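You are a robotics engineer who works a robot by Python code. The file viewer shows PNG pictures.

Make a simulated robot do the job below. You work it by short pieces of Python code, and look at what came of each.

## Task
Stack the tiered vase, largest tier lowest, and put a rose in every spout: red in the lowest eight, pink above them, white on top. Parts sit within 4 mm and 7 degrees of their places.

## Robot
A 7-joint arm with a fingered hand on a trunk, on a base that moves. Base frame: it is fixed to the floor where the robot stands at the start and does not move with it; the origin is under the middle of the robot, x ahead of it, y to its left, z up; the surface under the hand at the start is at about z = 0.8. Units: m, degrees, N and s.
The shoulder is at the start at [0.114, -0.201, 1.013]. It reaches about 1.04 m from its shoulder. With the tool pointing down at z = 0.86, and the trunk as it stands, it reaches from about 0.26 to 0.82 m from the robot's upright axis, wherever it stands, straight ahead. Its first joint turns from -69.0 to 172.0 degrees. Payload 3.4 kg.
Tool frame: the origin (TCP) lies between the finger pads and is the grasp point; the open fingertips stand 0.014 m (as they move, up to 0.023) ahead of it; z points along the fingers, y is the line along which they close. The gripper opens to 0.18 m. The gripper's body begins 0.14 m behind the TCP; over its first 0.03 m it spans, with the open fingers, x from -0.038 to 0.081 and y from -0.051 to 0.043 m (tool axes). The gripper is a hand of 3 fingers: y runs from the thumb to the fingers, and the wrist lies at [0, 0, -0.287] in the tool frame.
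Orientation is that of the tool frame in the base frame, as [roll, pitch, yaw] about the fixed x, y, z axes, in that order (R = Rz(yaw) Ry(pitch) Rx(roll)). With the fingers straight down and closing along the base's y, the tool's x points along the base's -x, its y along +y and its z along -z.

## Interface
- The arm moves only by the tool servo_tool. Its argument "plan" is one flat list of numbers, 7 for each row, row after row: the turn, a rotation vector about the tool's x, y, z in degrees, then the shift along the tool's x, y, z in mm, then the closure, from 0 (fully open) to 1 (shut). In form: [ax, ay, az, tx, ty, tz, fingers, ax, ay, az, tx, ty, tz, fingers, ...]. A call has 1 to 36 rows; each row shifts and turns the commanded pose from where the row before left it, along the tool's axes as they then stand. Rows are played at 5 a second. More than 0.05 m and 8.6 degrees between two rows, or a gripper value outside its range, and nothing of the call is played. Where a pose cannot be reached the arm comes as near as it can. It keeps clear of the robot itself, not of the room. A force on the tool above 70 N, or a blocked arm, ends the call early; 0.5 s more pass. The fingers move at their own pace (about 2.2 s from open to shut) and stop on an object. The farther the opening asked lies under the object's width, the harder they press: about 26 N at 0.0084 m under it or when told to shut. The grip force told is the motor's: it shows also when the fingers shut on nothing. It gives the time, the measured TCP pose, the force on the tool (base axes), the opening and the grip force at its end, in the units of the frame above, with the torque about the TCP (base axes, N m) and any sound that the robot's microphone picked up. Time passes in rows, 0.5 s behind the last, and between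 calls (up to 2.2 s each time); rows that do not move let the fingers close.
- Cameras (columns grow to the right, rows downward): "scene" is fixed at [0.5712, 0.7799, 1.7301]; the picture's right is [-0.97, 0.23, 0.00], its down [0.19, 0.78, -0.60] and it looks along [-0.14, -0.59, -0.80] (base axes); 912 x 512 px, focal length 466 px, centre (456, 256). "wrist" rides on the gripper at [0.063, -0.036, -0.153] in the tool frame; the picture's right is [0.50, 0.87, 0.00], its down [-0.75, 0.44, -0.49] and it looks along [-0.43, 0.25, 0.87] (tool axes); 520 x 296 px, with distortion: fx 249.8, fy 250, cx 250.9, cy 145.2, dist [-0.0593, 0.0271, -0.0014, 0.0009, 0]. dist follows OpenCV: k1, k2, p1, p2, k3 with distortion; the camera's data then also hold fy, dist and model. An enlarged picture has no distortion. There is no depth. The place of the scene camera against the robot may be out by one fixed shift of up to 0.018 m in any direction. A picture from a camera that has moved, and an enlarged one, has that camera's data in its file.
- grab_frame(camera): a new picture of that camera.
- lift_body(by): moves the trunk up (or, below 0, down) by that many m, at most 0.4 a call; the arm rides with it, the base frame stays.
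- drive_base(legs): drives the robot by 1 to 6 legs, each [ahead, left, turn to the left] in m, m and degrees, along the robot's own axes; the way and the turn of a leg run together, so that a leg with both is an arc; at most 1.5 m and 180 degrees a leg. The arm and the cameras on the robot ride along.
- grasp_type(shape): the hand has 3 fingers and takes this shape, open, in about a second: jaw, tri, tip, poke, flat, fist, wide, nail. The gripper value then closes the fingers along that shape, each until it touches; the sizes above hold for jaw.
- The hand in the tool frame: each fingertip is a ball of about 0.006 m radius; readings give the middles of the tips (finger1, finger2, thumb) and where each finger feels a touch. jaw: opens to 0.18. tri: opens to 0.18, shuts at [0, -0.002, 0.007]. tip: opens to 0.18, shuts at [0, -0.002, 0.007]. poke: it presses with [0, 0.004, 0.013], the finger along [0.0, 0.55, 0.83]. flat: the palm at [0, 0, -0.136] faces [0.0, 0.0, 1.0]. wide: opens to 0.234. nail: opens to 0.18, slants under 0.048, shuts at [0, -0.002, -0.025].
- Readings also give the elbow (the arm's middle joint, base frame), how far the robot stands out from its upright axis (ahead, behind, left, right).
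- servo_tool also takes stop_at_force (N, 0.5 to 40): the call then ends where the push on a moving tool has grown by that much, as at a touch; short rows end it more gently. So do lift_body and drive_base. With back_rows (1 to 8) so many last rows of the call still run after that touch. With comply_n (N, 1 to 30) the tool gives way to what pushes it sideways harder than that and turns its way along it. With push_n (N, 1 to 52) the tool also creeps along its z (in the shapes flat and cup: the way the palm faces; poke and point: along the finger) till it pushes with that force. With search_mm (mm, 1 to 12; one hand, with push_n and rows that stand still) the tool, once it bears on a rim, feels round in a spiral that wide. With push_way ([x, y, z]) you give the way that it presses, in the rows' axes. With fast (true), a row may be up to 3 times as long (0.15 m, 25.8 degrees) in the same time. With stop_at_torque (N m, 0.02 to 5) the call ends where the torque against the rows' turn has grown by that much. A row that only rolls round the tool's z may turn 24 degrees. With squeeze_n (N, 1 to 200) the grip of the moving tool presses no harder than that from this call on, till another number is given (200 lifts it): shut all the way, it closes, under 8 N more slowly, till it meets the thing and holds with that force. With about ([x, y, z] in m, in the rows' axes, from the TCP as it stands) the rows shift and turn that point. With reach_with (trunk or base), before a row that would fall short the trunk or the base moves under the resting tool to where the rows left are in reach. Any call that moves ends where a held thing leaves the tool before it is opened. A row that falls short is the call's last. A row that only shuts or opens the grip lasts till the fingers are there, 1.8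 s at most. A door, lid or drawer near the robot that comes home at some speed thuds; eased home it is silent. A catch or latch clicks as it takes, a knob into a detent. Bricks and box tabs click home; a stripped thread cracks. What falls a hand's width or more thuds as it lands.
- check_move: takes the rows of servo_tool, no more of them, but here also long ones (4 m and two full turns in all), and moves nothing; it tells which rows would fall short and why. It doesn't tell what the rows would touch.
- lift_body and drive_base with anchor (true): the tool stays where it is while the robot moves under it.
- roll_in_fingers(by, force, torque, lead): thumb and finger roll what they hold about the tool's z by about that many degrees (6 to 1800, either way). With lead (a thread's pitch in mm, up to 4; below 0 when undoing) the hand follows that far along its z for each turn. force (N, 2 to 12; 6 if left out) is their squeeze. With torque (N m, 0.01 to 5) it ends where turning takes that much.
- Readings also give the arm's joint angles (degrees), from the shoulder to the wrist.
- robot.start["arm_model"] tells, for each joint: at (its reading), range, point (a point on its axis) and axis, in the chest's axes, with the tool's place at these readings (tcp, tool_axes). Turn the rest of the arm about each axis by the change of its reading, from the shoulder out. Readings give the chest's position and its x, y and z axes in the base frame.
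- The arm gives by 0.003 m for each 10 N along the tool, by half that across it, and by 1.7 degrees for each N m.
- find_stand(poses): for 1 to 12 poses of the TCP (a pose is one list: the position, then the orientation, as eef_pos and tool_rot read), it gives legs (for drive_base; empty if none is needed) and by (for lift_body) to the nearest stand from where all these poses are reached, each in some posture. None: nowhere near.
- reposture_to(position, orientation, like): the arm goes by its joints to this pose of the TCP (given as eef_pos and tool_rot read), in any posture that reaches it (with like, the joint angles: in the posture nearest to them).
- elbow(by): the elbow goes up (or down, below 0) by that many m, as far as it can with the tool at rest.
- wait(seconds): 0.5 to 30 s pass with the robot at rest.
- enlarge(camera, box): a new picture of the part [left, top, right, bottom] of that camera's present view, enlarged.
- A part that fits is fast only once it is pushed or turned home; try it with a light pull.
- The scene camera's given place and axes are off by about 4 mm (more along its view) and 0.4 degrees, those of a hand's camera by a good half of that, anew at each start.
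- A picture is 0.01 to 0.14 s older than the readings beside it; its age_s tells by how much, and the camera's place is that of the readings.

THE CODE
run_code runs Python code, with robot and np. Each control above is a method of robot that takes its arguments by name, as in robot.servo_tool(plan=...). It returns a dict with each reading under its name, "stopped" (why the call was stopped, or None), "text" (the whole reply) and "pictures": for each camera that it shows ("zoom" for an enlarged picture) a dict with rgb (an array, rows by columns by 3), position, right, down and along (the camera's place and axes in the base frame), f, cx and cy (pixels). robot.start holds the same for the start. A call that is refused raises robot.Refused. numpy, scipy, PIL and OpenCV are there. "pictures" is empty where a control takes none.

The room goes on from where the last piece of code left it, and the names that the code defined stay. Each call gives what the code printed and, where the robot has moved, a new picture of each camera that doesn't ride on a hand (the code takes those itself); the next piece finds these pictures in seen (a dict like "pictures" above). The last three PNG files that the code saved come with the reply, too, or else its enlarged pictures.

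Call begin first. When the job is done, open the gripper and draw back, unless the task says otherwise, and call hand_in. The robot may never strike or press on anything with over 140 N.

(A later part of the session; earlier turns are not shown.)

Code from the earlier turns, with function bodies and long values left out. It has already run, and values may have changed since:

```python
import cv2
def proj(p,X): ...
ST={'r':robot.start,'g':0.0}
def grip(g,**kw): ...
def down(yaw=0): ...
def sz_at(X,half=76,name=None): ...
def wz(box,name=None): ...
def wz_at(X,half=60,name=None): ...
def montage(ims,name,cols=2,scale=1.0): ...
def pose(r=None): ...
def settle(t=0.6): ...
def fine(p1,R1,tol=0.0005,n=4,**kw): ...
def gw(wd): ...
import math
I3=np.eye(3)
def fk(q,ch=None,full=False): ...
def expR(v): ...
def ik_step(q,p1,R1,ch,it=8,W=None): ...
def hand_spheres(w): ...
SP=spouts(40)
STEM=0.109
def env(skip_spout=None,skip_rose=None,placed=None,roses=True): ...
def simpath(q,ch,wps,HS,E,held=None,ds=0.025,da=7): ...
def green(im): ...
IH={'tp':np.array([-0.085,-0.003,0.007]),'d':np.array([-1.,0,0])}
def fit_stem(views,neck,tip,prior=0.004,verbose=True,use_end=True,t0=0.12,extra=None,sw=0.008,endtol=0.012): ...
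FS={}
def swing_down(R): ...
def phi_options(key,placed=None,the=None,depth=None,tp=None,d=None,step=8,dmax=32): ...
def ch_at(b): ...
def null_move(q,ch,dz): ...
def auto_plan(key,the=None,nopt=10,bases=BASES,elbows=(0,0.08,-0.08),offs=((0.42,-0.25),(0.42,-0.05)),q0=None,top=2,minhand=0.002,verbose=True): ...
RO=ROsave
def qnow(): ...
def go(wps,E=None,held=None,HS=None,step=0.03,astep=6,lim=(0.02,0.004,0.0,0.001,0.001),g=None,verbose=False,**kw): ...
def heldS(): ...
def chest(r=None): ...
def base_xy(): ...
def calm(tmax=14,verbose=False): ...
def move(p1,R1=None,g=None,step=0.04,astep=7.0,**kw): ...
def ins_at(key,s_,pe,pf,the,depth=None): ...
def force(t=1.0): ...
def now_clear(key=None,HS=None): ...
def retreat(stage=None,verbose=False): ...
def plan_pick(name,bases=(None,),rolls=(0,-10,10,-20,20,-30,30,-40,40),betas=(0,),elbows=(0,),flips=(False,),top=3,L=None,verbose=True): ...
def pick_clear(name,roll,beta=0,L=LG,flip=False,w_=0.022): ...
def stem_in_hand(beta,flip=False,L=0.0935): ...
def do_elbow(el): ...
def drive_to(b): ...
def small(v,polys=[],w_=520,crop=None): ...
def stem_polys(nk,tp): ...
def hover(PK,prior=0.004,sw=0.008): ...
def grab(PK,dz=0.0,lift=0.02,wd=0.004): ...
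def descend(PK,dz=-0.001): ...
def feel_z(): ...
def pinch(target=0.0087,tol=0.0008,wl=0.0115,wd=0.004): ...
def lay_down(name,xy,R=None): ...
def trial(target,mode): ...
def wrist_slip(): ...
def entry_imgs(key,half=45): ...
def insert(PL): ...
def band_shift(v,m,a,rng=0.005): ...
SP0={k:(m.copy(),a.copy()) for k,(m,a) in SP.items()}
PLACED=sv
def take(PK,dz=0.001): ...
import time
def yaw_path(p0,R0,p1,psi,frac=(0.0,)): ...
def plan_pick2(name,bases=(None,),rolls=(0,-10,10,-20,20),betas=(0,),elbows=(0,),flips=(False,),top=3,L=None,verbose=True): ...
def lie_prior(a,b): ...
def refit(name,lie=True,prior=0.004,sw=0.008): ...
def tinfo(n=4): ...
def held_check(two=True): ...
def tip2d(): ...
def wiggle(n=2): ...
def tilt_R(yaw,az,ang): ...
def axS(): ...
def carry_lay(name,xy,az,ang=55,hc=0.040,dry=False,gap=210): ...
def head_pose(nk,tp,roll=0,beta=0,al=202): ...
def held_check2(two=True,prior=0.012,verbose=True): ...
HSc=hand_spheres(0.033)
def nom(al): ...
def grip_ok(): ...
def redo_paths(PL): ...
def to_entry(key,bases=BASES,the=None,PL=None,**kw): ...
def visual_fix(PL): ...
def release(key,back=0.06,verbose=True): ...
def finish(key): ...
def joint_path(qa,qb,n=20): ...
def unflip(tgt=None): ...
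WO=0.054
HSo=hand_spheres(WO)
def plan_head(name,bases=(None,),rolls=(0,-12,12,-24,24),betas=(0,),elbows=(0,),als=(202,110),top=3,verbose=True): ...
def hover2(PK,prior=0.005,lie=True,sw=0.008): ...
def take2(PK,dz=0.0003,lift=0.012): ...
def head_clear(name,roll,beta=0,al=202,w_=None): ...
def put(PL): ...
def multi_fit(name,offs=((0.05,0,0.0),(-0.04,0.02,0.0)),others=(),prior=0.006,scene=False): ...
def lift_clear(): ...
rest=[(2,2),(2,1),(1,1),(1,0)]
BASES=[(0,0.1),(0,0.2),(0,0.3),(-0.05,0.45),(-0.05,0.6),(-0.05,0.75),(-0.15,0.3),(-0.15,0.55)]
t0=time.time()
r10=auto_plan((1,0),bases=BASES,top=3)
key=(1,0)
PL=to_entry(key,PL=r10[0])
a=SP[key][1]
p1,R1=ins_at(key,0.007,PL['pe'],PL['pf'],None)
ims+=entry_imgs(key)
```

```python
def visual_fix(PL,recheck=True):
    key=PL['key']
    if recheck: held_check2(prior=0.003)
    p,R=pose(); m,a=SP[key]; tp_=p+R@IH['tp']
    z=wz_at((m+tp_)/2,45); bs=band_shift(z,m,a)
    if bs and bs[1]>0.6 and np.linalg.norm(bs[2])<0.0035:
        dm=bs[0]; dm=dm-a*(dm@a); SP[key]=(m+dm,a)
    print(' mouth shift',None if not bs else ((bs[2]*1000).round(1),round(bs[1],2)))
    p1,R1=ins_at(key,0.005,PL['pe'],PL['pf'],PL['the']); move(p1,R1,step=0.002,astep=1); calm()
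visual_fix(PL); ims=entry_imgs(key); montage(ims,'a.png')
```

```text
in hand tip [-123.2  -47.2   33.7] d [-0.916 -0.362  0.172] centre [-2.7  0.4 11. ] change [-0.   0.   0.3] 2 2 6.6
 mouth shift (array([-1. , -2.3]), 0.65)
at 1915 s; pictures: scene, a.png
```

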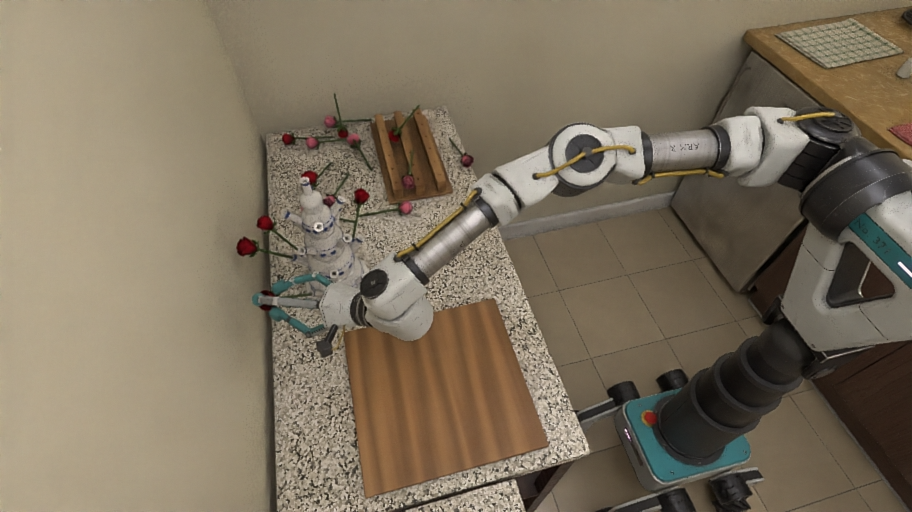

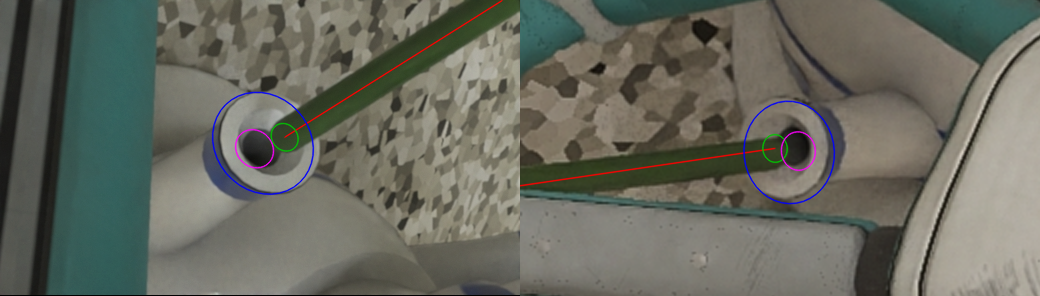

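```python
put(PL)
```

```text
bottom at 33.8 axial 3.32 lateral 0.25 clear [172.  65. 106.  35.]
 placed: views 2 off axis 5.6 deg tilt 43.2
 retreat c [ 208.  119.  138.   58. 1000.] jm 18
at 1953 s; pictures: scene, a.png
```

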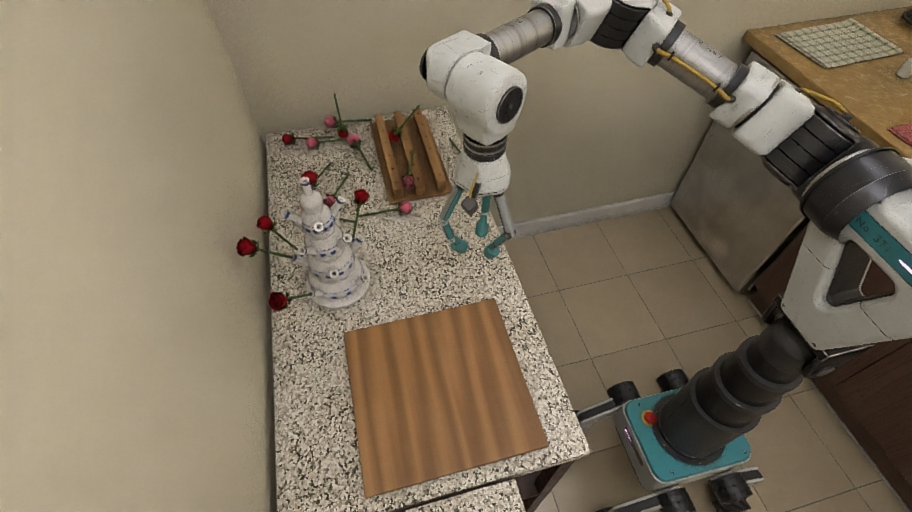

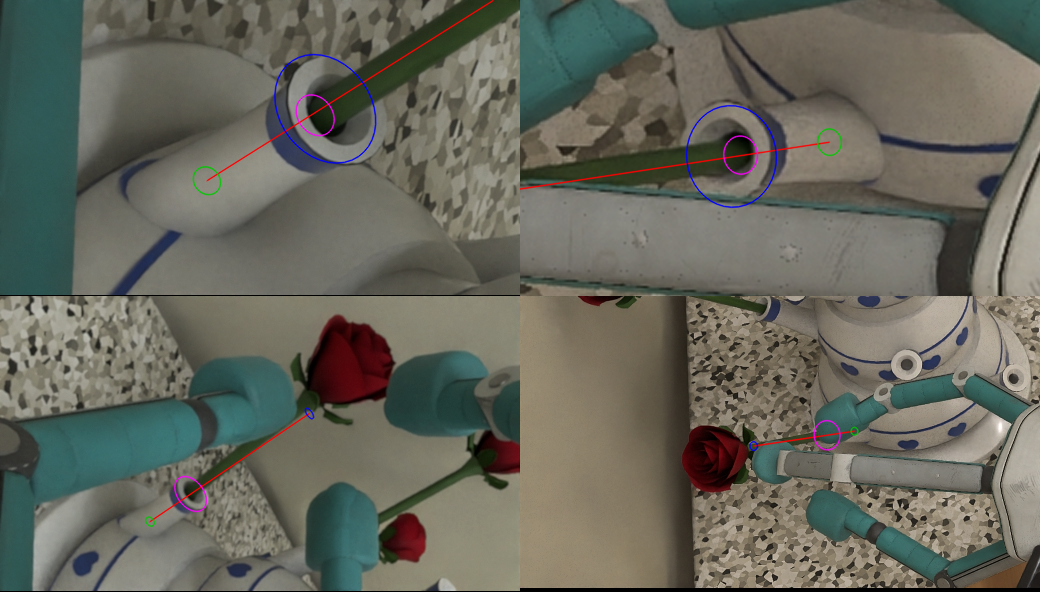

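```python
def axial_pose(nk,tp,g,psi):
    d=(tp-nk)/np.linalg.norm(tp-nk); ax=np.cross([0,0,1.],d); s=np.linalg.norm(ax)
    R=(expR(ax/s*math.atan2(s,d[2])) if s>1e-6 else I3)@down(psi)
    return nk+d*g-R[:,2]*0.007,R
HSa=hand_spheres(0.026)
def plan_axial(name,g=0.014,bases=(None,),psis=range(-180,180,30),elbows=(0,),top=3):
    nk,tp=RO[name]; E=env(skip_rose=name); q0=qnow(); b0=base_xy(); res=[]; HS=HSa
    for b in bases:
      b=b0 if b is None else np.array(b); ch=ch_at(b)
      for el in elbows:
        q=null_move(q0,ch,el) if el else q0; p0,R0=fk(q,ch)
        for psi in psis:
            pg,Rg=axial_pose(nk,tp,g,psi); h=-Rg[:,2]; pa=pg+h*(STEM-g+0.03); pm=np.r_[np.clip(pa[0],0.40,0.55),max(pa[1],-0.25),max(1.06,pa[2])]
            for Y in yaw_path(p0,R0,pm,psi):
                r0=simpath(q,ch,Y,HS,env(),None,ds=0.04,da=12)
                if not r0['ok']: continue
                r=simpath(r0['q'],ch,[(pa,Rg),(pg,Rg)],HS,E,None)
                if not r['ok']: continue
                c=r['c']; jm=min(r['jm'],r0['jm']+8)
                sc=min(c[0]-0.03,c[1]-0.003,c[2]+0.003,c[3]+0.003,r0['c'].min()-0.02,jm*0.002,0.02)+0.05*min(c[0],0.08)+0.0001*min(jm,20)-0.006*np.linalg.norm(b-b0)-0.005*abs(el)-0.01*(r['q'][1]>82)
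                res.append(dict(sc=sc,psi=psi,b=b,el=el,A=Y+[(pa,Rg)],c=c,jm=jm,q=r['q'],name=name,g=g))
    res.sort(key=lambda r:-r['sc'])
    for r in res[:top]: print(name,'sc %.0f'%(r['sc']*1000),'psi',r['psi'],'base',r['b'].round(2),'el',r['el'],'c',(r['c'][:4]*1000).round(0),'jm %.0f'%r['jm'],'q',r['q'].round(0))
    if not res: print('no plan')
    return res
ra=plan_axial('Re',g=0.02,bases=((-0.15,0.4),(-0.15,0.25),(-0.3,0.3),(-0.3,0.15),(0,0.3),(-0.3,0.0)),elbows=(0,0.08),top=6)
rd=plan_axial('Rd',g=0.012,bases=((0,0.1),(0,0.2),(0,0.0),(0,0.3)),elbows=(0,0.08,0.15),top=6)
```

```text
Re sc 25 psi -150 base [-0.15  0.4 ] el 0 c [133. 149.  23.  47.] jm 15 q [ 105.   80. -132.   60.  -63.   29. -151.]
Re sc 25 psi -180 base [-0.15  0.4 ] el 0 c [133. 169.  23.  49.] jm 14 q [ 106.   79. -133.   60.  -62.   28. -122.]
Re sc 24 psi 150 base [-0.15  0.4 ] el 0 c [133. 151.  20.  59.] jm 12 q [ 107.   79. -135.   60.  -61.   28.  -92.]
Re sc 24 psi -120 base [-0.15  0.25] el 0 c [123. 142.  20.  54.] jm 19 q [ 111.   81. -128.   86. -106.   37. -135.]
Re sc 24 psi 120 base [-0.15  0.4 ] el 0 c [134. 142.  20.  54.] jm 10 q [ 108.   79. -137.   60.  -61.   28.  -62.]
Re sc 24 psi -150 base [-0.15  0.25] el 0 c [123. 149.  23.  47.] jm 17 q [ 113.   81. -130.   86. -106.   36. -104.]
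Rd sc -66 psi 90 base [0.  0.1] el 0 c [-33.  -2.  45.  28.] jm 20 q [  97.   49. -125.   39.  -62.   73.  -16.]
Rd sc -66 psi 120 base [0.  0.1] el 0 c [-33.  25.  45.  31.] jm 23 q [  96.   50. -123.   39.  -64.   74.  -45.]
Rd sc -66 psi 60 base [0.  0.1] el 0 c [-33. -11.  45.  30.] jm 18 q [  97.   49. -128.   39.  -61.   72.   14.]
Rd sc -66 psi 150 base [0.  0.1] el 0 c [-33.  32.  45.  33.] jm 25 q [  95.   50. -121.   39.  -66.   74.  -75.]
Rd sc -66 psi -180 base [0.  0.1] el 0 c [-34.  42.  45.  30.] jm 25 q [  94.   50. -119.   39.  -68.   75. -105.]
Rd sc -66 psi -150 base [0.  0.1] el 0 c [-34.  34.  45.  28.] jm 24 q [  94.   50. -117.   39.  -69.   75. -135.]
at 1953 s; pictures: none, as the robot has not moved
```

```python
PA=ra[1]; grip(gw(0.026),squeeze_n=8); drive_to(PA['b']); go(PA['A'][:-1],env(),HS=HSa); calm()
c=sum(RO['Re'])/2; V=[wz_at(c,110)]
go(PA['A'][-1:],env(),HS=HSa); calm(); V+=[wz_at(c,110),sz_at(c)]
RO['Re']=fit_stem(V,*RO['Re'],prior=0.005); montage([small(v,stem_polys(*RO['Re'])) for v in V],'a.png')
```

```text
base [-0.1505, 0.402, -0.2] None
stem neck [ 0.4784 -0.3425  0.8653] tip [ 0.4159 -0.3239  0.9527] az 163.4 el 53.3 views [(31, 4.6, False), (27, 4.6, True), (40, 4.8, True)] cost 0.8 moved [ 1.1 -0.2  3. ]
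at 1985 s; pictures: scene, a.png
```

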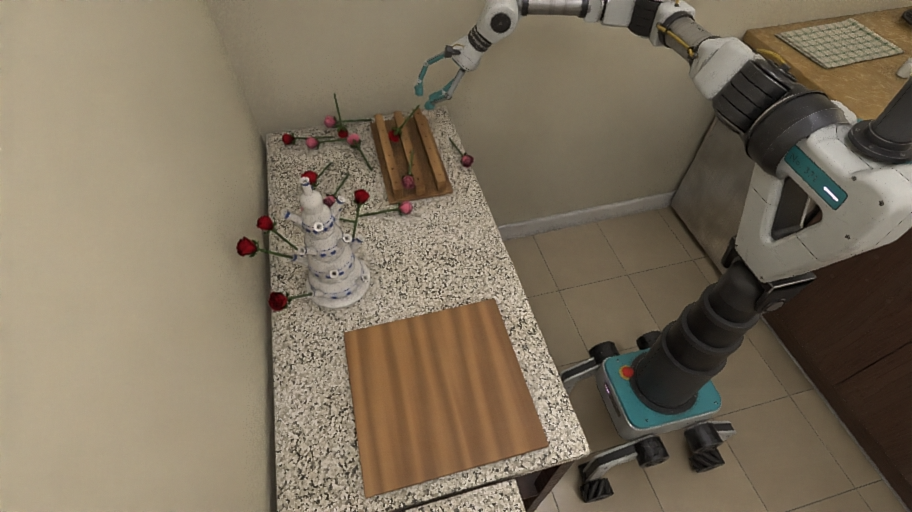

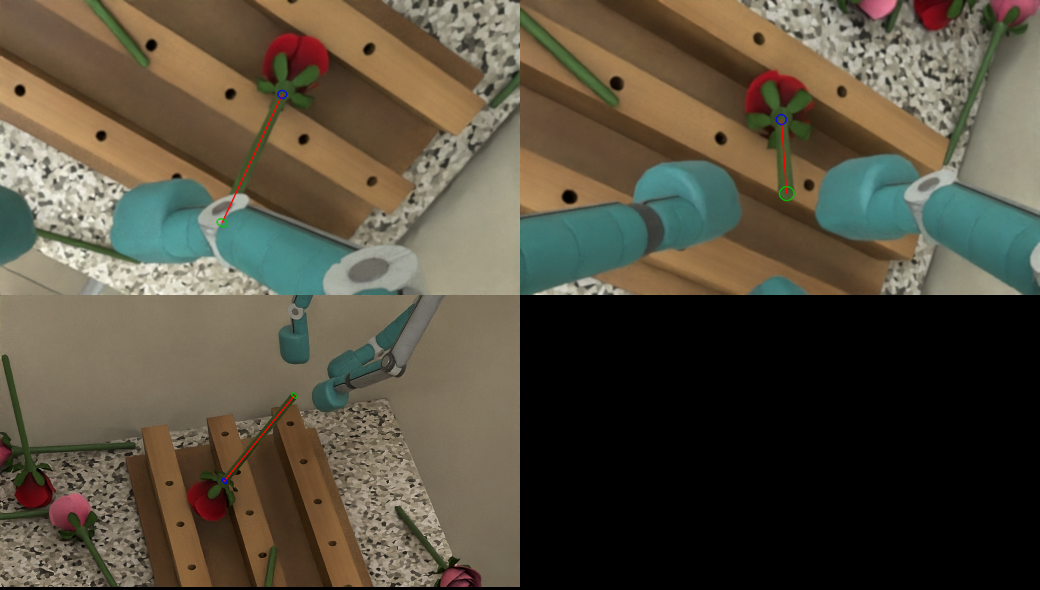

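```python
def take_axial(name,g,psi,R=None):
    nk,tp=RO[name]; pg,Rg=axial_pose(nk,tp,g,psi); d=(tp-nk)/STEM
    if R is not None: Rg=R; pg=nk+d*g-Rg[:,2]*0.007
    move(pg+d*(STEM-g+0.025),Rg,step=0.005,astep=2); calm()
    r=move(pg+d*0.01,Rg,step=0.012); calm(); fine(pg,Rg); calm()
    grip(gw(0.012),squeeze_n=8); grip(1.0); T=tinfo(3)
    if np.isnan(T).any(): raise RuntimeError('no three touches')
    F0=force(1.0); r=move(pose()[0]+[0,0,0.012],step=0.003,stop_at_force=2.5); print(force(1.0)-F0); tinfo(2)
    return [small(wz([90,20,420,250]),[]),small(sz_at(nk),[])]
ims=take_axial('Re',0.013,PA['psi']); montage(ims,'a.png')
```

```text
tips [[4.6, 3.5, 6.3], [-6.3, 4.1, 6.6], [-0.6, -7.3, 6.6]] touch [[2.1, 1.9, 6.9], [-2.8, 1.9, 7.2], [-0.1, -3.1, 7.6]] w 0.0032 gf 8.0
[-0.18 -0.27  0.28]
 tips [[5.7, 3.1, 7.0], [-6.1, 3.4, 7.3], [-0.6, -7.3, 6.6]] touch [[2.4, 1.2, 6.6], [-2.6, 1.2, 6.4], [0.0, -2.9, 6.6]] w 0.0032 gf 7.9
at 2022 s; pictures: scene, a.png
```

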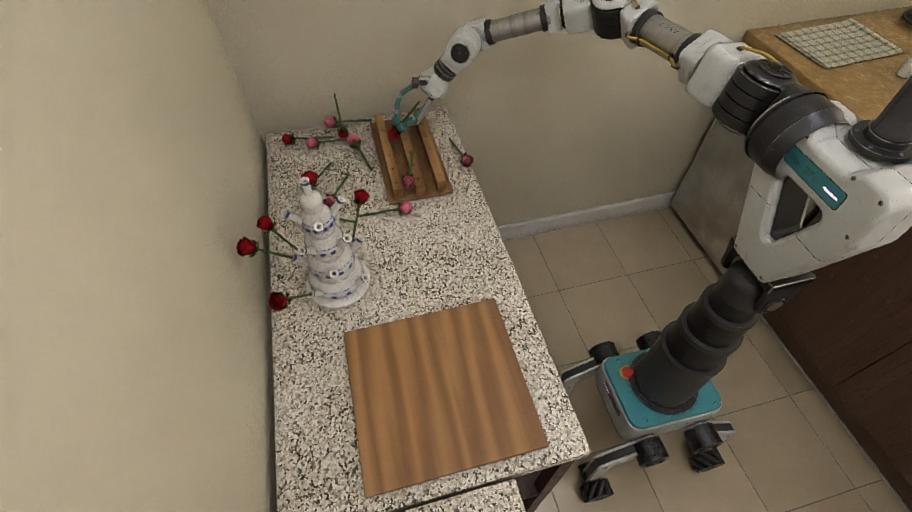

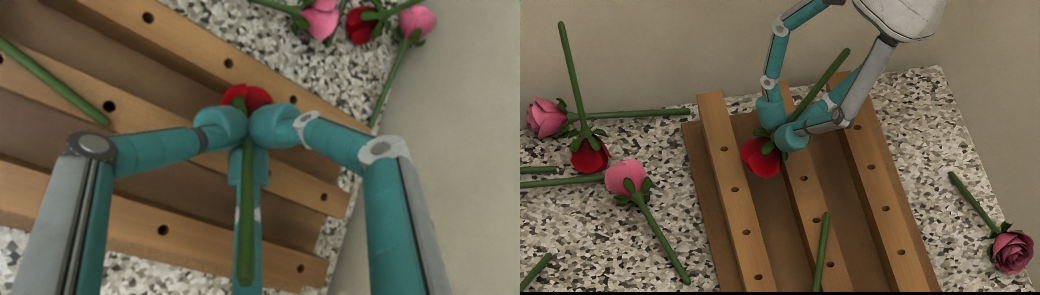

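```python
for az in (-155,-170,175,-140):
    print(az,end=''); b=carry_lay('Re',np.array([0.49,0.07]),az,hc=0.0425,dry=True)
ims=carry_lay('Re',np.array([0.49,0.07]),-160,hc=0.0425); montage(ims,'a.png')
```

```text
-155 lay c [122. 188.  36.  61.  15.] jm 0 [  61.   81.  -95.  100.  -52.    2. -172.]
-170 lay c [144. 189.  36.  61.  15.] jm 3 [  94.   76. -118.  114. -161.   29.  -45.]
175 lay c [146. 190.  36.  61.  15.] jm 0 [  67.   72.  -87.  120. -164.   53.  -39.]
-140 lay c [144. 189.  36.  61.  15.] jm 23 [  91.   79. -116.  103. -128.   10.  -86.]
 tips [[5.6, 3.1, 7.5], [-5.9, 4.5, 7.5], [-0.6, -7.3, 6.6]] touch [[3.0, 1.2, 7.5], [-2.7, 0.8, 6.9], [-0.0, -3.6, 6.9]] w 0.003 gf 5.7
stem neck [0.4681 0.0616 0.8153] tip [0.3639 0.032  0.803 ] az -164.2 el -6.5 views [(33, 4.7, False)] cost 0.2 moved [-1.8  7.3 -0. ]
at 2056 s; pictures: scene, a.png
```

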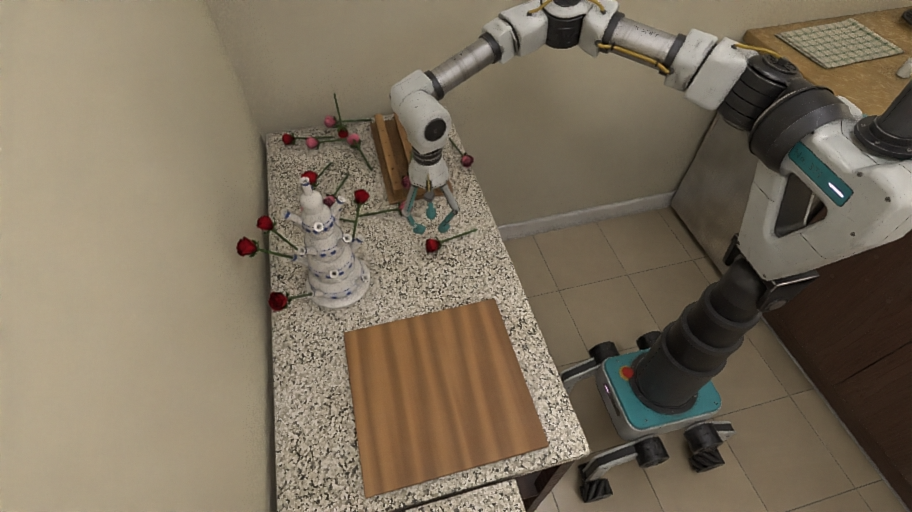

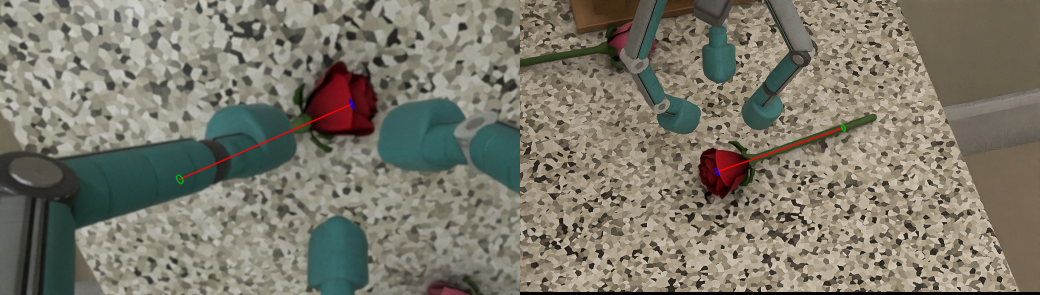

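```python
nk,tp=RO['Re']; d=(tp-nk)/STEM; d[2]=0; RO['Re']=(nk+d*0.027,tp+d*0.027); refit('Re',prior=0.008)
def local_pick(name,al=202,roll=0):
    PK=dict(name=name,roll=roll,beta=0,al=al); nk,tp=RO[name]; pg,Rg=head_pose(nk,tp,roll,0,al)
    grip(gw(WO),squeeze_n=6); go([(pg-Rg[:,2]*0.055,Rg)],env(skip_rose=name),HS=HSo); calm(); ims=refit(name)
    if FS['n']<2 or FS['ends']<1 or FS['cost']>5: montage(ims,'a.png'); raise RuntimeError('fit doubtful')
    return ims+take2(PK,dz=0.0)
ims=local_pick('Re'); montage(ims,'a.png')
```

```text
stem neck [0.4414 0.0565 0.8153] tip [0.3373 0.0268 0.803 ] az -164.1 el -6.5 views [(40, 4.6, True)] cost 0.1 moved [-0.8  2.1  0. ]
stem neck [0.4416 0.0562 0.8152] tip [0.3374 0.0267 0.8029] az -164.2 el -6.5 views [(40, 5.2, True), (28, 4.7, True)] cost 0.2 moved [ 0.1 -0.1 -0.1]
 tips [[20.0, 11.4, 6.9], [-19.4, 11.9, 7.5], [-0.3, -19.9, 7.0]] touch [[16.3, 10.0, 6.8], [-15.9, 10.2, 8.2], [-0.2, -16.2, 6.4]] w 0.0311 gf 6.0
 tips [[18.9, 11.9, 5.7], [-18.8, 12.4, 7.0], [-0.1, -18.6, 7.0]] touch [[16.4, 10.4, 5.7], [-14.8, 9.6, 8.0], [-0.8, -15.0, 6.4]] w 0.0322 gf 5.8
 in hand tip [-121.   -45.3    6.5] d [-0.935 -0.355  0.004] centre [1.9 1.4 6. ] change [ 0.3  4.2 -0.7] 2 2 4.7
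at 2083 s; pictures: scene, a.png
```

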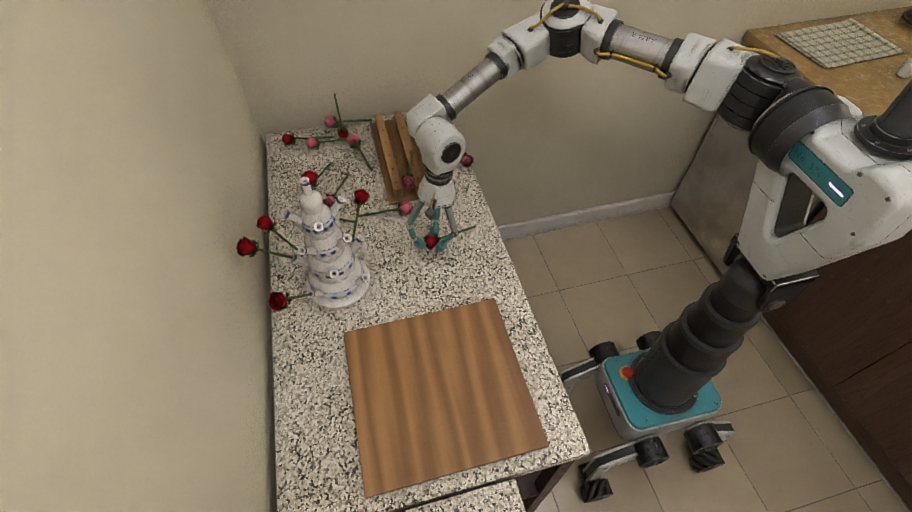

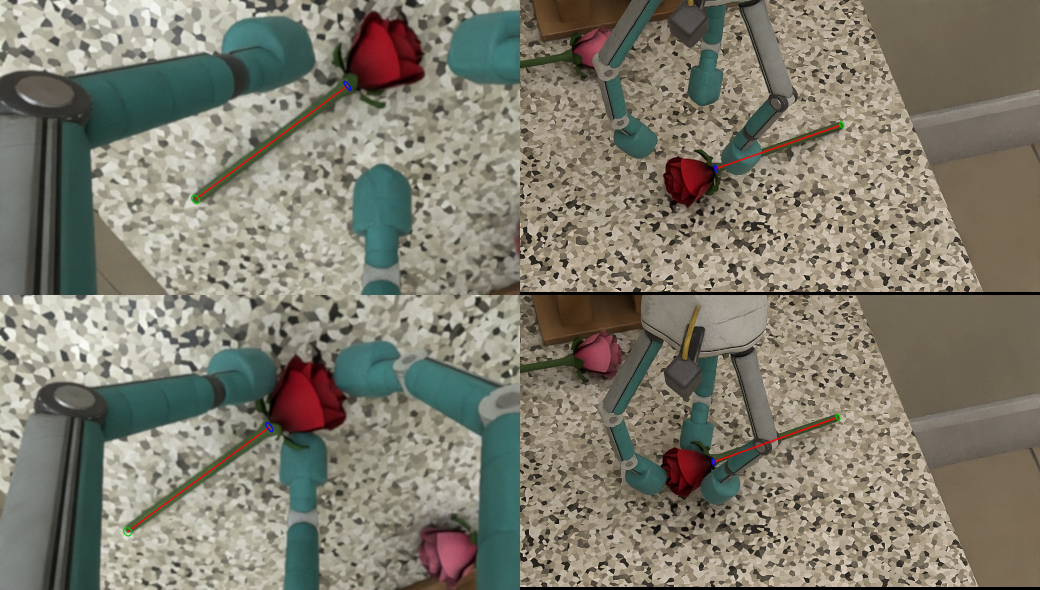

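```python
RO.pop('Re'); lift_clear(); key=(1,1); PL=to_entry(key,bases=BASES); visual_fix(PL); ims=PL['ims']+entry_imgs(key); montage(ims,'a.png')
```

```text
lift c [182. 320.  70.  98.  60.] jm 29
(1, 1) sc 27 phi 88 88 base [0.  0.1] el -0.08 of (0.42, -0.05) c [ 57. 263.  83.  26.  36.] ins [ 62. 268.  83.  26.] jm 12 q [  38.   47.  -62.  108. -151.   -2. -127.]
 base [-0.0024, 0.1106, 0.4] None
 tips [[19.4, 12.3, 5.9], [-18.8, 12.4, 7.0], [0.4, -20.2, 6.4]] touch [[15.1, 10.3, 5.8], [-16.4, 9.8, 6.8], [-0.9, -15.4, 6.2]] w 0.0318 gf 6.2
 tips [[18.9, 12.2, 7.1], [-18.8, 12.4, 7.0], [-0.4, -19.1, 6.5]] touch [[15.0, 11.2, 7.2], [-15.4, 10.3, 7.3], [-1.2, -15.0, 5.9]] w 0.032 gf 6.2
 in hand tip [-119.5  -45.3    3.6] d [-0.929 -0.37  -0.021] centre [2.6 3.4 6.4] change [ 1.5 -0.  -2.8] 2 2 5.4
  q [  36.2   43.2  -55.1  113.7 -140.6    6.7 -140.4] pred [  39.   44.  -57.  115. -154.    7. -124.] c [ 86. 293. 118.  66.  39.]
 in hand tip [-123.   -43.9    8. ] d [-0.938 -0.347  0.013] centre [0.3 1.8 6.3] change [-3.4  1.5  4.3] 1 1 2.2
 clear [ 79. 288. 113.  61.] q [  35.2   42.6  -53.9  113.2 -140.     8.1 -139.7]
 in hand tip [-123.5  -43.9    9.4] d [-0.94  -0.341  0.023] centre [0.1 1.  6.4] change [-0.5 -0.   1.4] 1 1 0.8
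 mouth shift (array([-2.2,  0.5]), 0.48)
at 2150 s; pictures: scene, a.png
```

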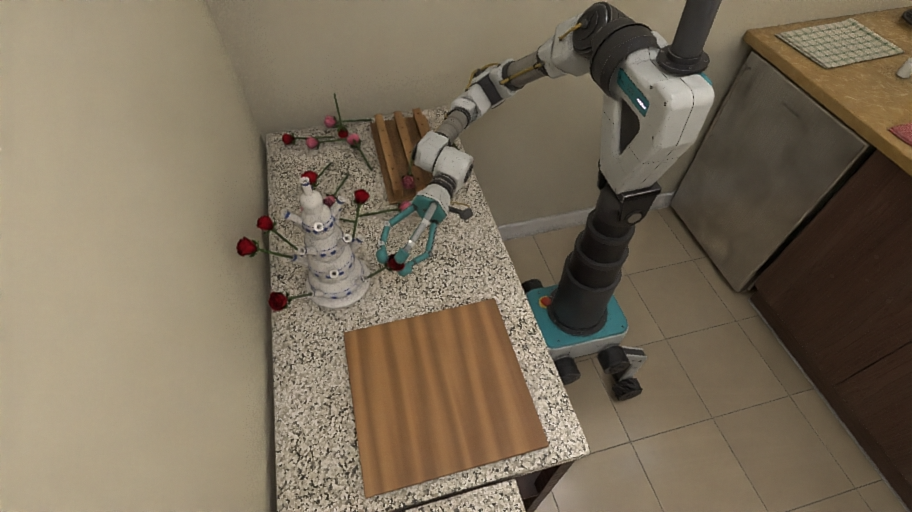

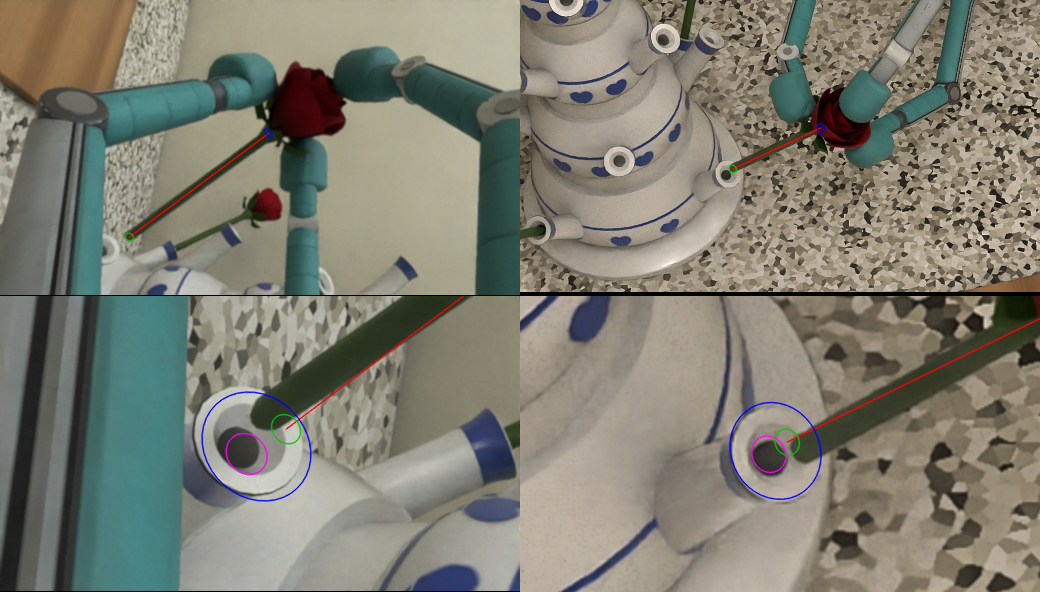

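```python
p,R=pose(); tp_=p+R@IH['tp']; nk_=tp_-R@IH['d']*STEM; V=[wz([90,60,350,250]),sz_at((nk_+tp_)/2)]
for v in V:
    u,w_=proj(v,nk_*0.3+tp_*0.7)[0]; u=int(u);w_=int(w_); print(v['rgb'][w_-14:w_+15:2,u].tolist())
montage([small(dict(v,rgb=np.repeat((np.clip(green(v['rgb']),0,1)*255).astype(np.uint8)[...,None],3,2)),stem_polys(nk_,tp_)) for v in V],'a.png')
```

```text
[[112, 110, 99], [80, 81, 68], [40, 45, 31], [33, 41, 26], [32, 40, 26], [32, 41, 26], [35, 41, 27], [55, 60, 47], [92, 91, 78], [101, 98, 84], [97, 95, 82], [96, 94, 80], [98, 96, 83], [97, 94, 81], [97, 96, 82]]
[[88, 79, 64], [88, 79, 65], [103, 92, 77], [129, 118, 102], [130, 120, 103], [125, 116, 100], [74, 73, 57], [54, 59, 42], [49, 54, 38], [50, 54, 39], [46, 50, 35], [49, 51, 38], [50, 52, 38], [55, 57, 42], [58, 58, 44]]
at 2150 s; pictures: a.png
```

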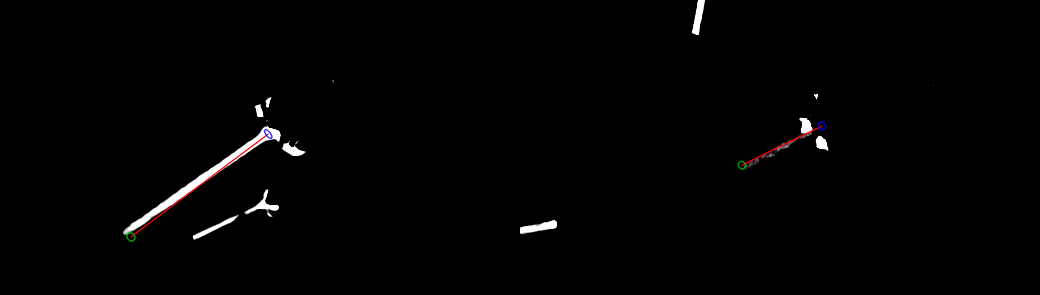

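```python
def green(im):
    f=cv2.GaussianBlur(im.astype(np.float32),(0,0),0.8); R_,G,B_=f[...,0],f[...,1],f[...,2]; G=G+1e-3
    a=np.clip(np.minimum(((G-R_)/G-0.06)/0.10,((G-B_)/G-0.18)/0.12),0,1)
    b=np.clip(np.minimum(np.minimum(((G-R_)/G-0.005)/0.05,((G-B_)/G-0.15)/0.10),(80-G)/15),0,1) if im.shape[1]>600 else 0
    return np.maximum(a,b)*(G>14)
for i in range(3):
    ims=held_check2(prior=0.005); print('   gf',ST['r']['gripper_force'],ST['r']['gripper_width'])
    p1,R1=ins_at(key,0.007,PL['pe'],PL['pf'],None); move(p1,R1,step=0.002,astep=1); calm()
ims=held_check2(prior=0.005); ims+=entry_imgs(key); montage(ims,'a.png')
```

```text
 in hand tip [-121.9  -46.6    8.9] d [-0.932 -0.362  0.022] centre [0.6 1.  6. ] change [ 1.6 -2.8 -0.5] 2 2 5.0
   gf 6.3 0.0312
 in hand tip [-123.   -44.4    7.6] d [-0.937 -0.348  0.014] centre [0.3 1.3 5.7] change [-1.1  2.2 -1.3] 2 2 2.9
   gf 5.6 0.0313
 in hand tip [-122.5  -45.9    8.3] d [-0.934 -0.358  0.017] centre [0.3 1.1 6.1] change [ 0.5 -1.5  0.7] 2 2 1.8
   gf 6.3 0.0312
 in hand tip [-122.4  -44.2    8.2] d [-0.938 -0.347  0.017] centre [0.9 1.5 6. ] change [ 0.1  1.7 -0.1] 2 2 2.4
at 2161 s; pictures: scene, a.png
```

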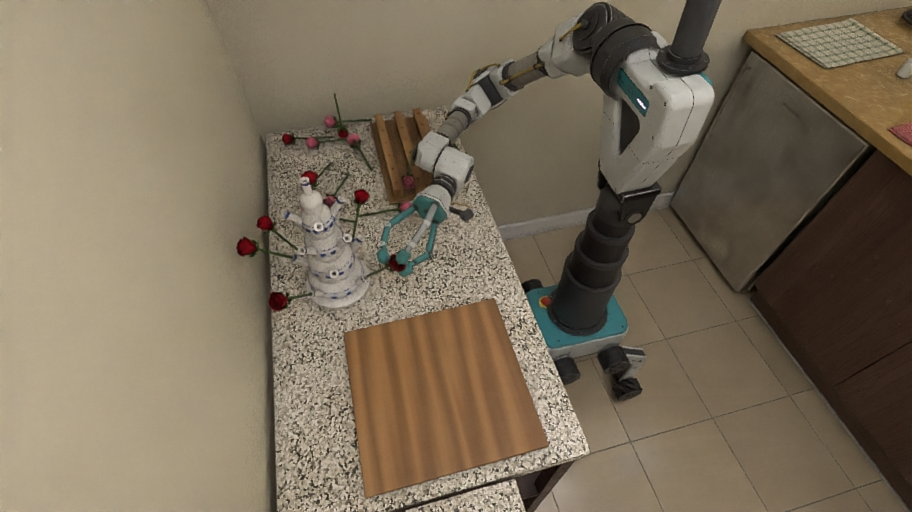

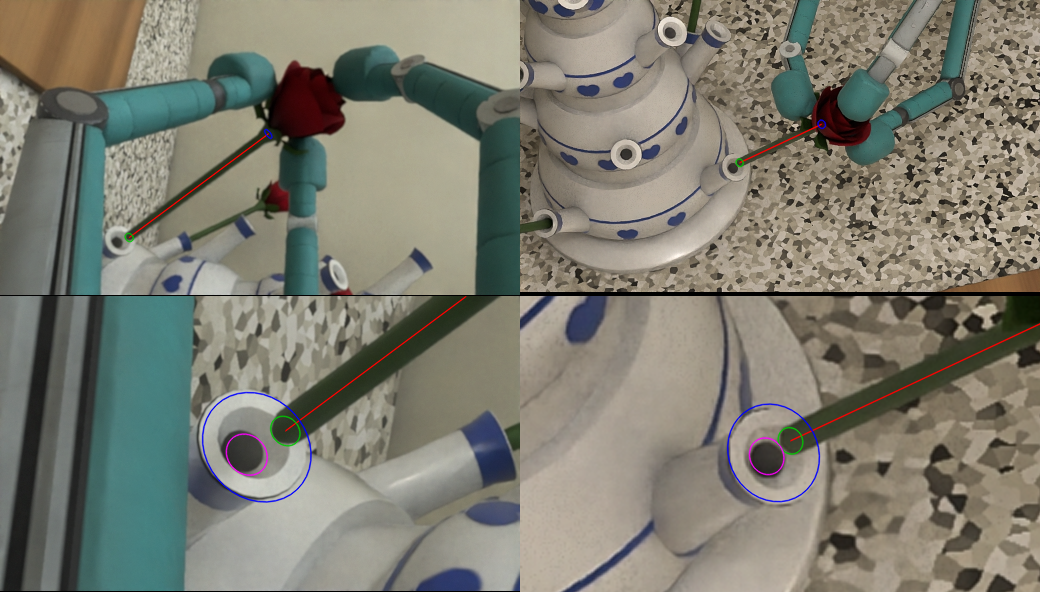

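```python
IH['tp']=np.array([-0.1224,-0.0453,0.0083]); d=IH['tp']-np.array([0.0005,0.0012,0.006]); IH['d']=d/np.linalg.norm(d)
p1,R1=ins_at(key,0.004,PL['pe'],PL['pf'],None); move(p1,R1,step=0.002,astep=1); calm(); put(PL)
```

```text
bottom at 32.6 axial 3.66 lateral 0.67 clear [ 58. 268.  84.  28.]
 placed: views 2 off axis 4.1 deg tilt 44.1
 retreat c [  34.  319.  101.   51. 1000.] jm 4
  q [ 103.8   33.5  -78.8  106.8  -75.8  103.7 -128.2] pred [  97.   32.  -70.  106.  -80.  110. -127.] c [  33.  340.  145.   87. 1000.]
at 2199 s; pictures: scene, a.png
```

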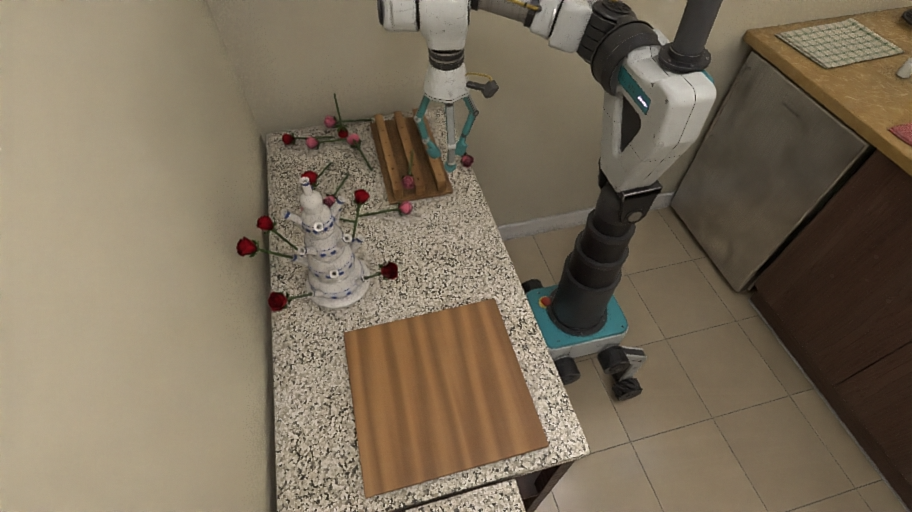

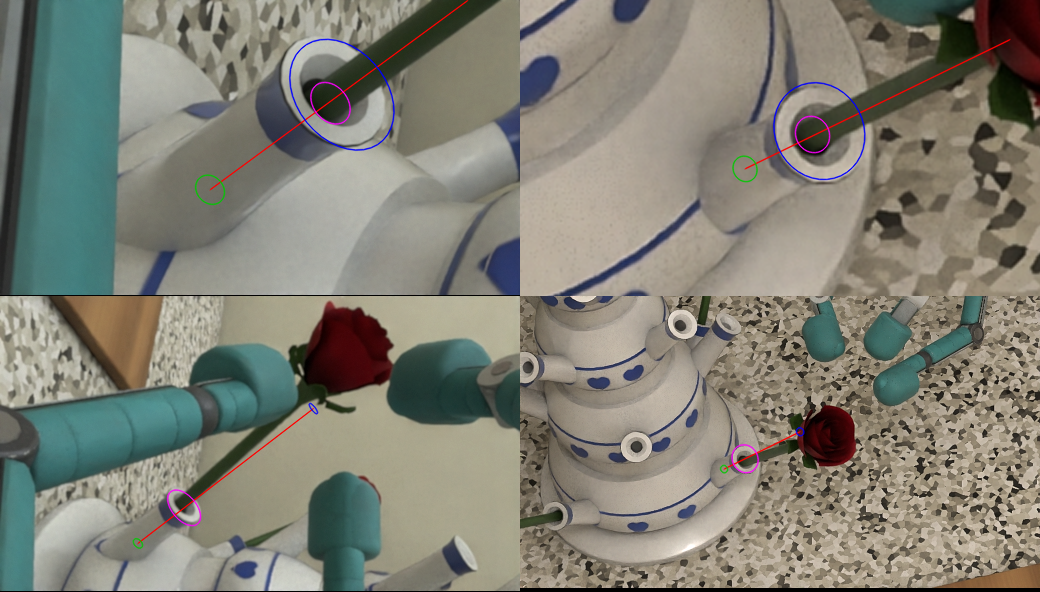

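```python
def plan_axial2(name,g=0.012,bases=(None,),psis=range(-180,180,30),elbows=(0,),leans=((16,100),),top=3):
    nk,tp=RO[name]; E=env(skip_rose=name); q0=qnow(); b0=base_xy(); res=[]; HS=HSa; d=(tp-nk)/STEM
    for b in bases:
      b=b0 if b is None else np.array(b); ch=ch_at(b)
      for el in elbows:
        q=null_move(q0,ch,el) if el else q0; p0,R0=fk(q,ch)
        for le,laz in leans:
          for psi in psis:
            Rg=tilt_R(psi,laz,le); pg=nk+d*g-Rg[:,2]*0.007; pa=pg+d*(STEM-g+0.03); pm=np.r_[np.clip(pa[0],0.40,0.55),max(pa[1],-0.25),max(1.04,pa[2])]
            for Y in yaw_path(p0,R0,pm,psi):
                r0=simpath(q,ch,Y,HS,env(),None,ds=0.04,da=12)
                if not r0['ok']: continue
                r=simpath(r0['q'],ch,[(pa,Rg),(pg,Rg)],HS,E,None)
                if not r['ok']: continue
                c=r['c']; jm=min(r['jm'],r0['jm']+8)
                sc=min(c[0]-0.03,c[1]-0.003,c[2]+0.003,c[3]+0.003,r0['c'].min()-0.02,jm*0.002,0.02)+0.05*min(c[0],0.08)+0.0001*min(jm,20)-0.006*np.linalg.norm(b-b0)-0.005*abs(el)-0.01*(r['q'][1]>82)-0.0002*le
                res.append(dict(sc=sc,psi=psi,b=b,el=el,A=Y+[(pa,Rg)],c=c,jm=jm,q=r['q'],name=name,g=g,R=Rg,lean=(le,laz)))
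    res.sort(key=lambda r:-r['sc'])
    for r in res[:top]: print(name,'sc %.0f'%(r['sc']*1000),'psi',r['psi'],r['lean'],'base',r['b'].round(2),'el',r['el'],'c',(r['c'][:4]*1000).round(0),'jm %.0f'%r['jm'],'q',r['q'].round(0))
    if not res: print('no plan')
    return res
rd=plan_axial2('Rd',bases=(None,(0,0.2)),elbows=(0,0.08),leans=((16,100),(20,110),(24,120)),top=8)
```

```text
Rd sc 20 psi 0 (20, 110) base [0.  0.2] el 0 c [64. 53. 40. 27.] jm 17 q [  91.   60. -102.   52. -101.   70.   86.]
Rd sc 20 psi 150 (20, 110) base [-0.    0.11] el 0.08 c [55. 60. 41. 32.] jm 20 q [ 106.   55. -127.   64.  -92.   66.  -49.]
Rd sc 20 psi 30 (20, 110) base [0.  0.2] el 0 c [64. 59. 41. 32.] jm 16 q [  90.   60. -100.   52. -102.   71.   56.]
Rd sc 20 psi -180 (20, 110) base [-0.    0.11] el 0.08 c [54. 76. 39. 26.] jm 23 q [ 104.   56. -124.   64.  -93.   67.  -79.]
Rd sc 20 psi 120 (20, 110) base [0.  0.2] el 0.08 c [64. 53. 40. 27.] jm 20 q [ 103.   57. -127.   52.  -87.   63.  -33.]
Rd sc 20 psi -150 (20, 110) base [0.  0.2] el 0.08 c [64. 61. 39. 22.] jm 22 q [  99.   58. -119.   52.  -91.   65. -123.]
Rd sc 20 psi 150 (20, 110) base [0.  0.2] el 0.08 c [64. 60. 41. 32.] jm 23 q [ 102.   58. -124.   52.  -88.   64.  -63.]
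Rd sc 20 psi -180 (20, 110) base [0.  0.2] el 0.08 c [64. 76. 39. 26.] jm 23 q [ 100.   58. -121.   52.  -90.   65.  -93.]
at 2199 s; pictures: none, as the robot has not moved
```

```python
PA=rd[7]; grip(gw(0.026),squeeze_n=8); drive_to(PA['b']); do_elbow(PA['el']); go(PA['A'][:-1],env(),HS=HSa); calm()
c=sum(RO['Rd'])/2; V=[wz_at(c,110)]
go(PA['A'][-1:],env(),HS=HSa,step=0.02); calm(); V+=[wz_at(c,110),sz_at(c)]; print(now_clear(HS=HSa))
RO['Rd']=fit_stem(V,*RO['Rd'],prior=0.004); ims=[small(v,stem_polys(*RO['Rd'])) for v in V]
z=wz([100,0,420,182]); ims.append(small(z,sum([stem_polys(*RO[n_]) for n_ in ('Rc','Pe','Pf','Pd')],[])))
montage(ims,'a.png')
```

```text
base [0.0048, 0.1936, -0.5] None
[ 64.  77. 158.  21.]
stem neck [ 0.64   -0.4375  0.8376] tip [ 0.6402 -0.4378  0.9466] az -57.6 el 89.8 views [(33, 6.0, True), (23, 5.1, True), (35, 5.5, True)] cost 6.7 moved [ 0.8 -1.9 -3.2]
at 2246 s; pictures: scene, a.png
```

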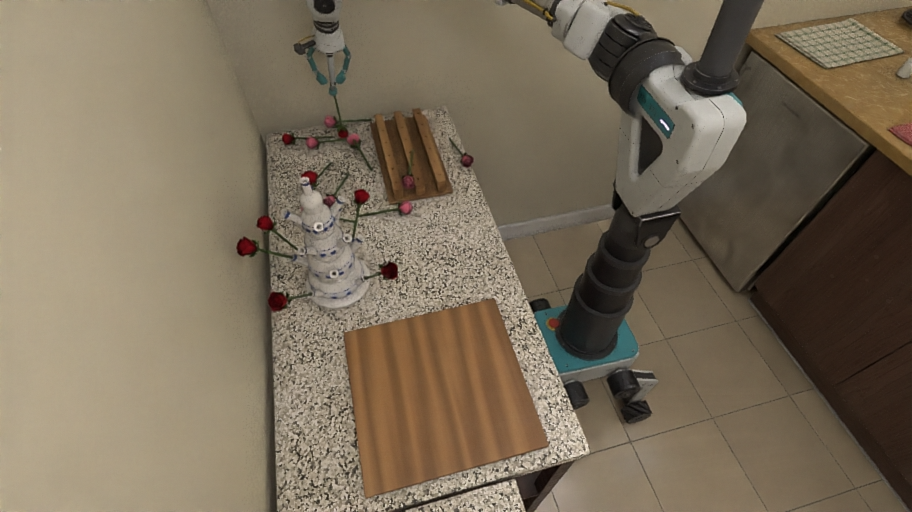

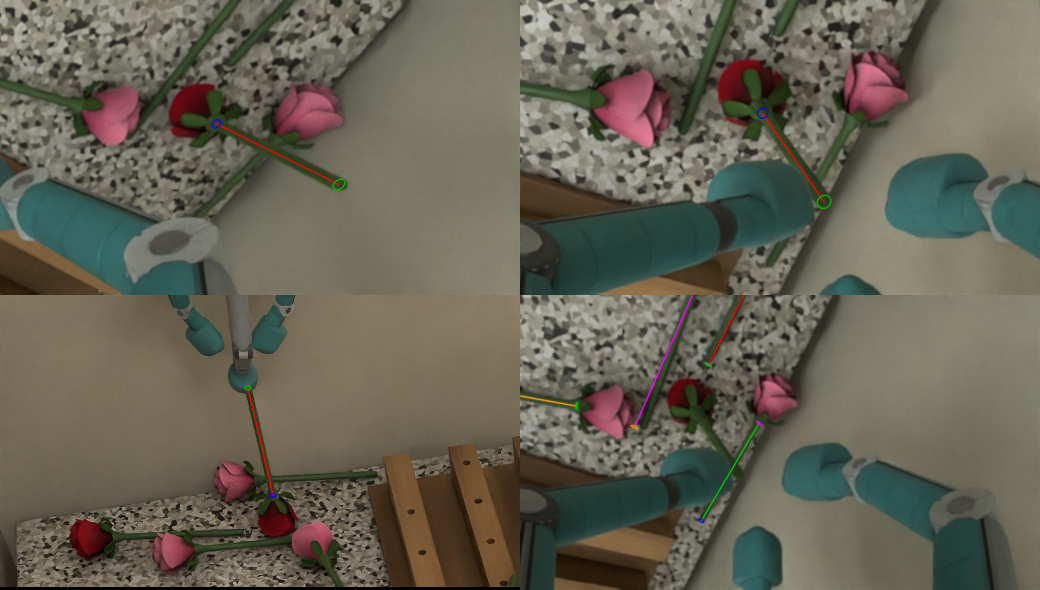

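```python
ims=take_axial('Rd',0.015,PA['psi'],R=PA['R']); print(now_clear()); montage(ims,'a.png')
```

```text
tips [[6.5, 3.0, 7.4], [-7.5, 4.1, 7.1], [0.6, -5.8, 5.8]] touch [[2.2, 1.9, 7.4], [-2.7, 1.9, 7.4], [0.2, -1.6, 6.7]] w 0.0032 gf 8.1
[-0.13  0.12  0.15]
 tips [[6.3, 4.7, 7.8], [-6.3, 4.0, 7.3], [0.6, -5.8, 5.8]] touch [[2.0, 3.2, 7.0], [-2.7, 3.6, 7.1], [0.0, -1.0, 7.1]] w 0.0025 gf 7.8
[64. 73. 48. 12.]
at 2274 s; pictures: scene, a.png
```

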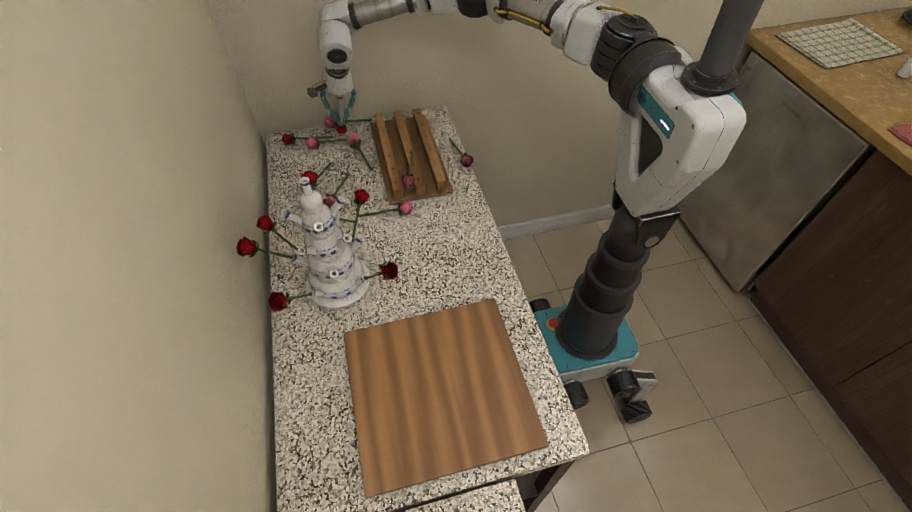

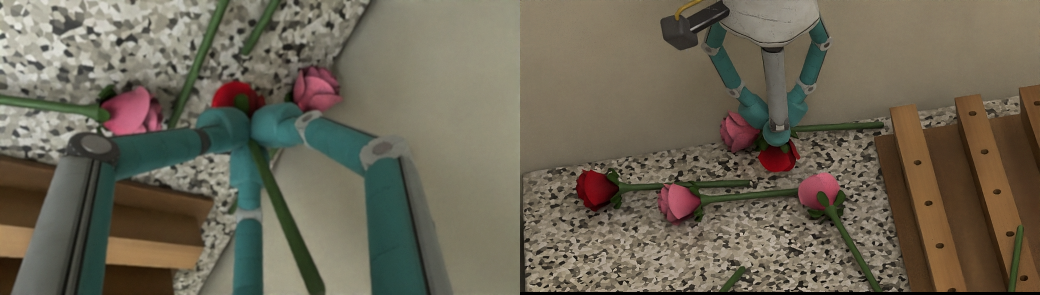

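```python
p,R=pose(); E=env(skip_rose='Rd'); go([(np.r_[p[:2],0.95],R),(np.array([0.50,-0.2,1.0]),down(150))],E,axS(),step=0.02,astep=5,lim=(0.02,0.003,0,-0.003,-0.01))
tinfo(2); drive_to((-0.15,0.4)); tinfo(2); print(pose()[0],qnow())
for az in (-155,-170,-140):
    print(az,end=''); b=carry_lay('Rd',np.array([0.50,0.07]),az,ang=47,hc=0.043,dry=True,gap=90)
montage([small(wz([90,20,420,250]),[]),small(sz_at(pose()[0]),[])],'a.png')
```

```text
tips [[6.3, 4.7, 7.8], [-5.7, 5.6, 7.5], [0.3, -5.2, 6.4]] touch [[3.0, 2.9, 7.1], [-1.6, 3.8, 7.0], [0.4, -1.7, 6.8]] w 0.0017 gf 7.9
 base [-0.1517, 0.3957, 0.8] None
 tips [[3.5, 2.4, 7.7], [-4.4, 3.5, 7.6], [0.2, -8.0, 7.3]] touch [[-0.3, -0.8, 6.8], [-2.8, 0.2, 6.9], [-1.6, -4.9, 7.2]] w 0.003 gf 5.6
[0.3485 0.0135 0.9982] [ 115.1   71.3 -109.3   95.7  -83.3   91.2  -36.9]
-155 lay c [163. 291.  42.  83.  16.] jm 26 [  87.   79. -111.   97.  -83.   17.  -14.]
-170 lay c [165. 305.  42.  81.  16.] jm 26 [  95.   76. -113.  108. -133.   31.   49.]
-140 lay c [130. 281.  42.  67.  16.] jm 26 [  74.   78. -101.   89.  -45.   26.  -65.]
at 2297 s; pictures: scene, a.png
```

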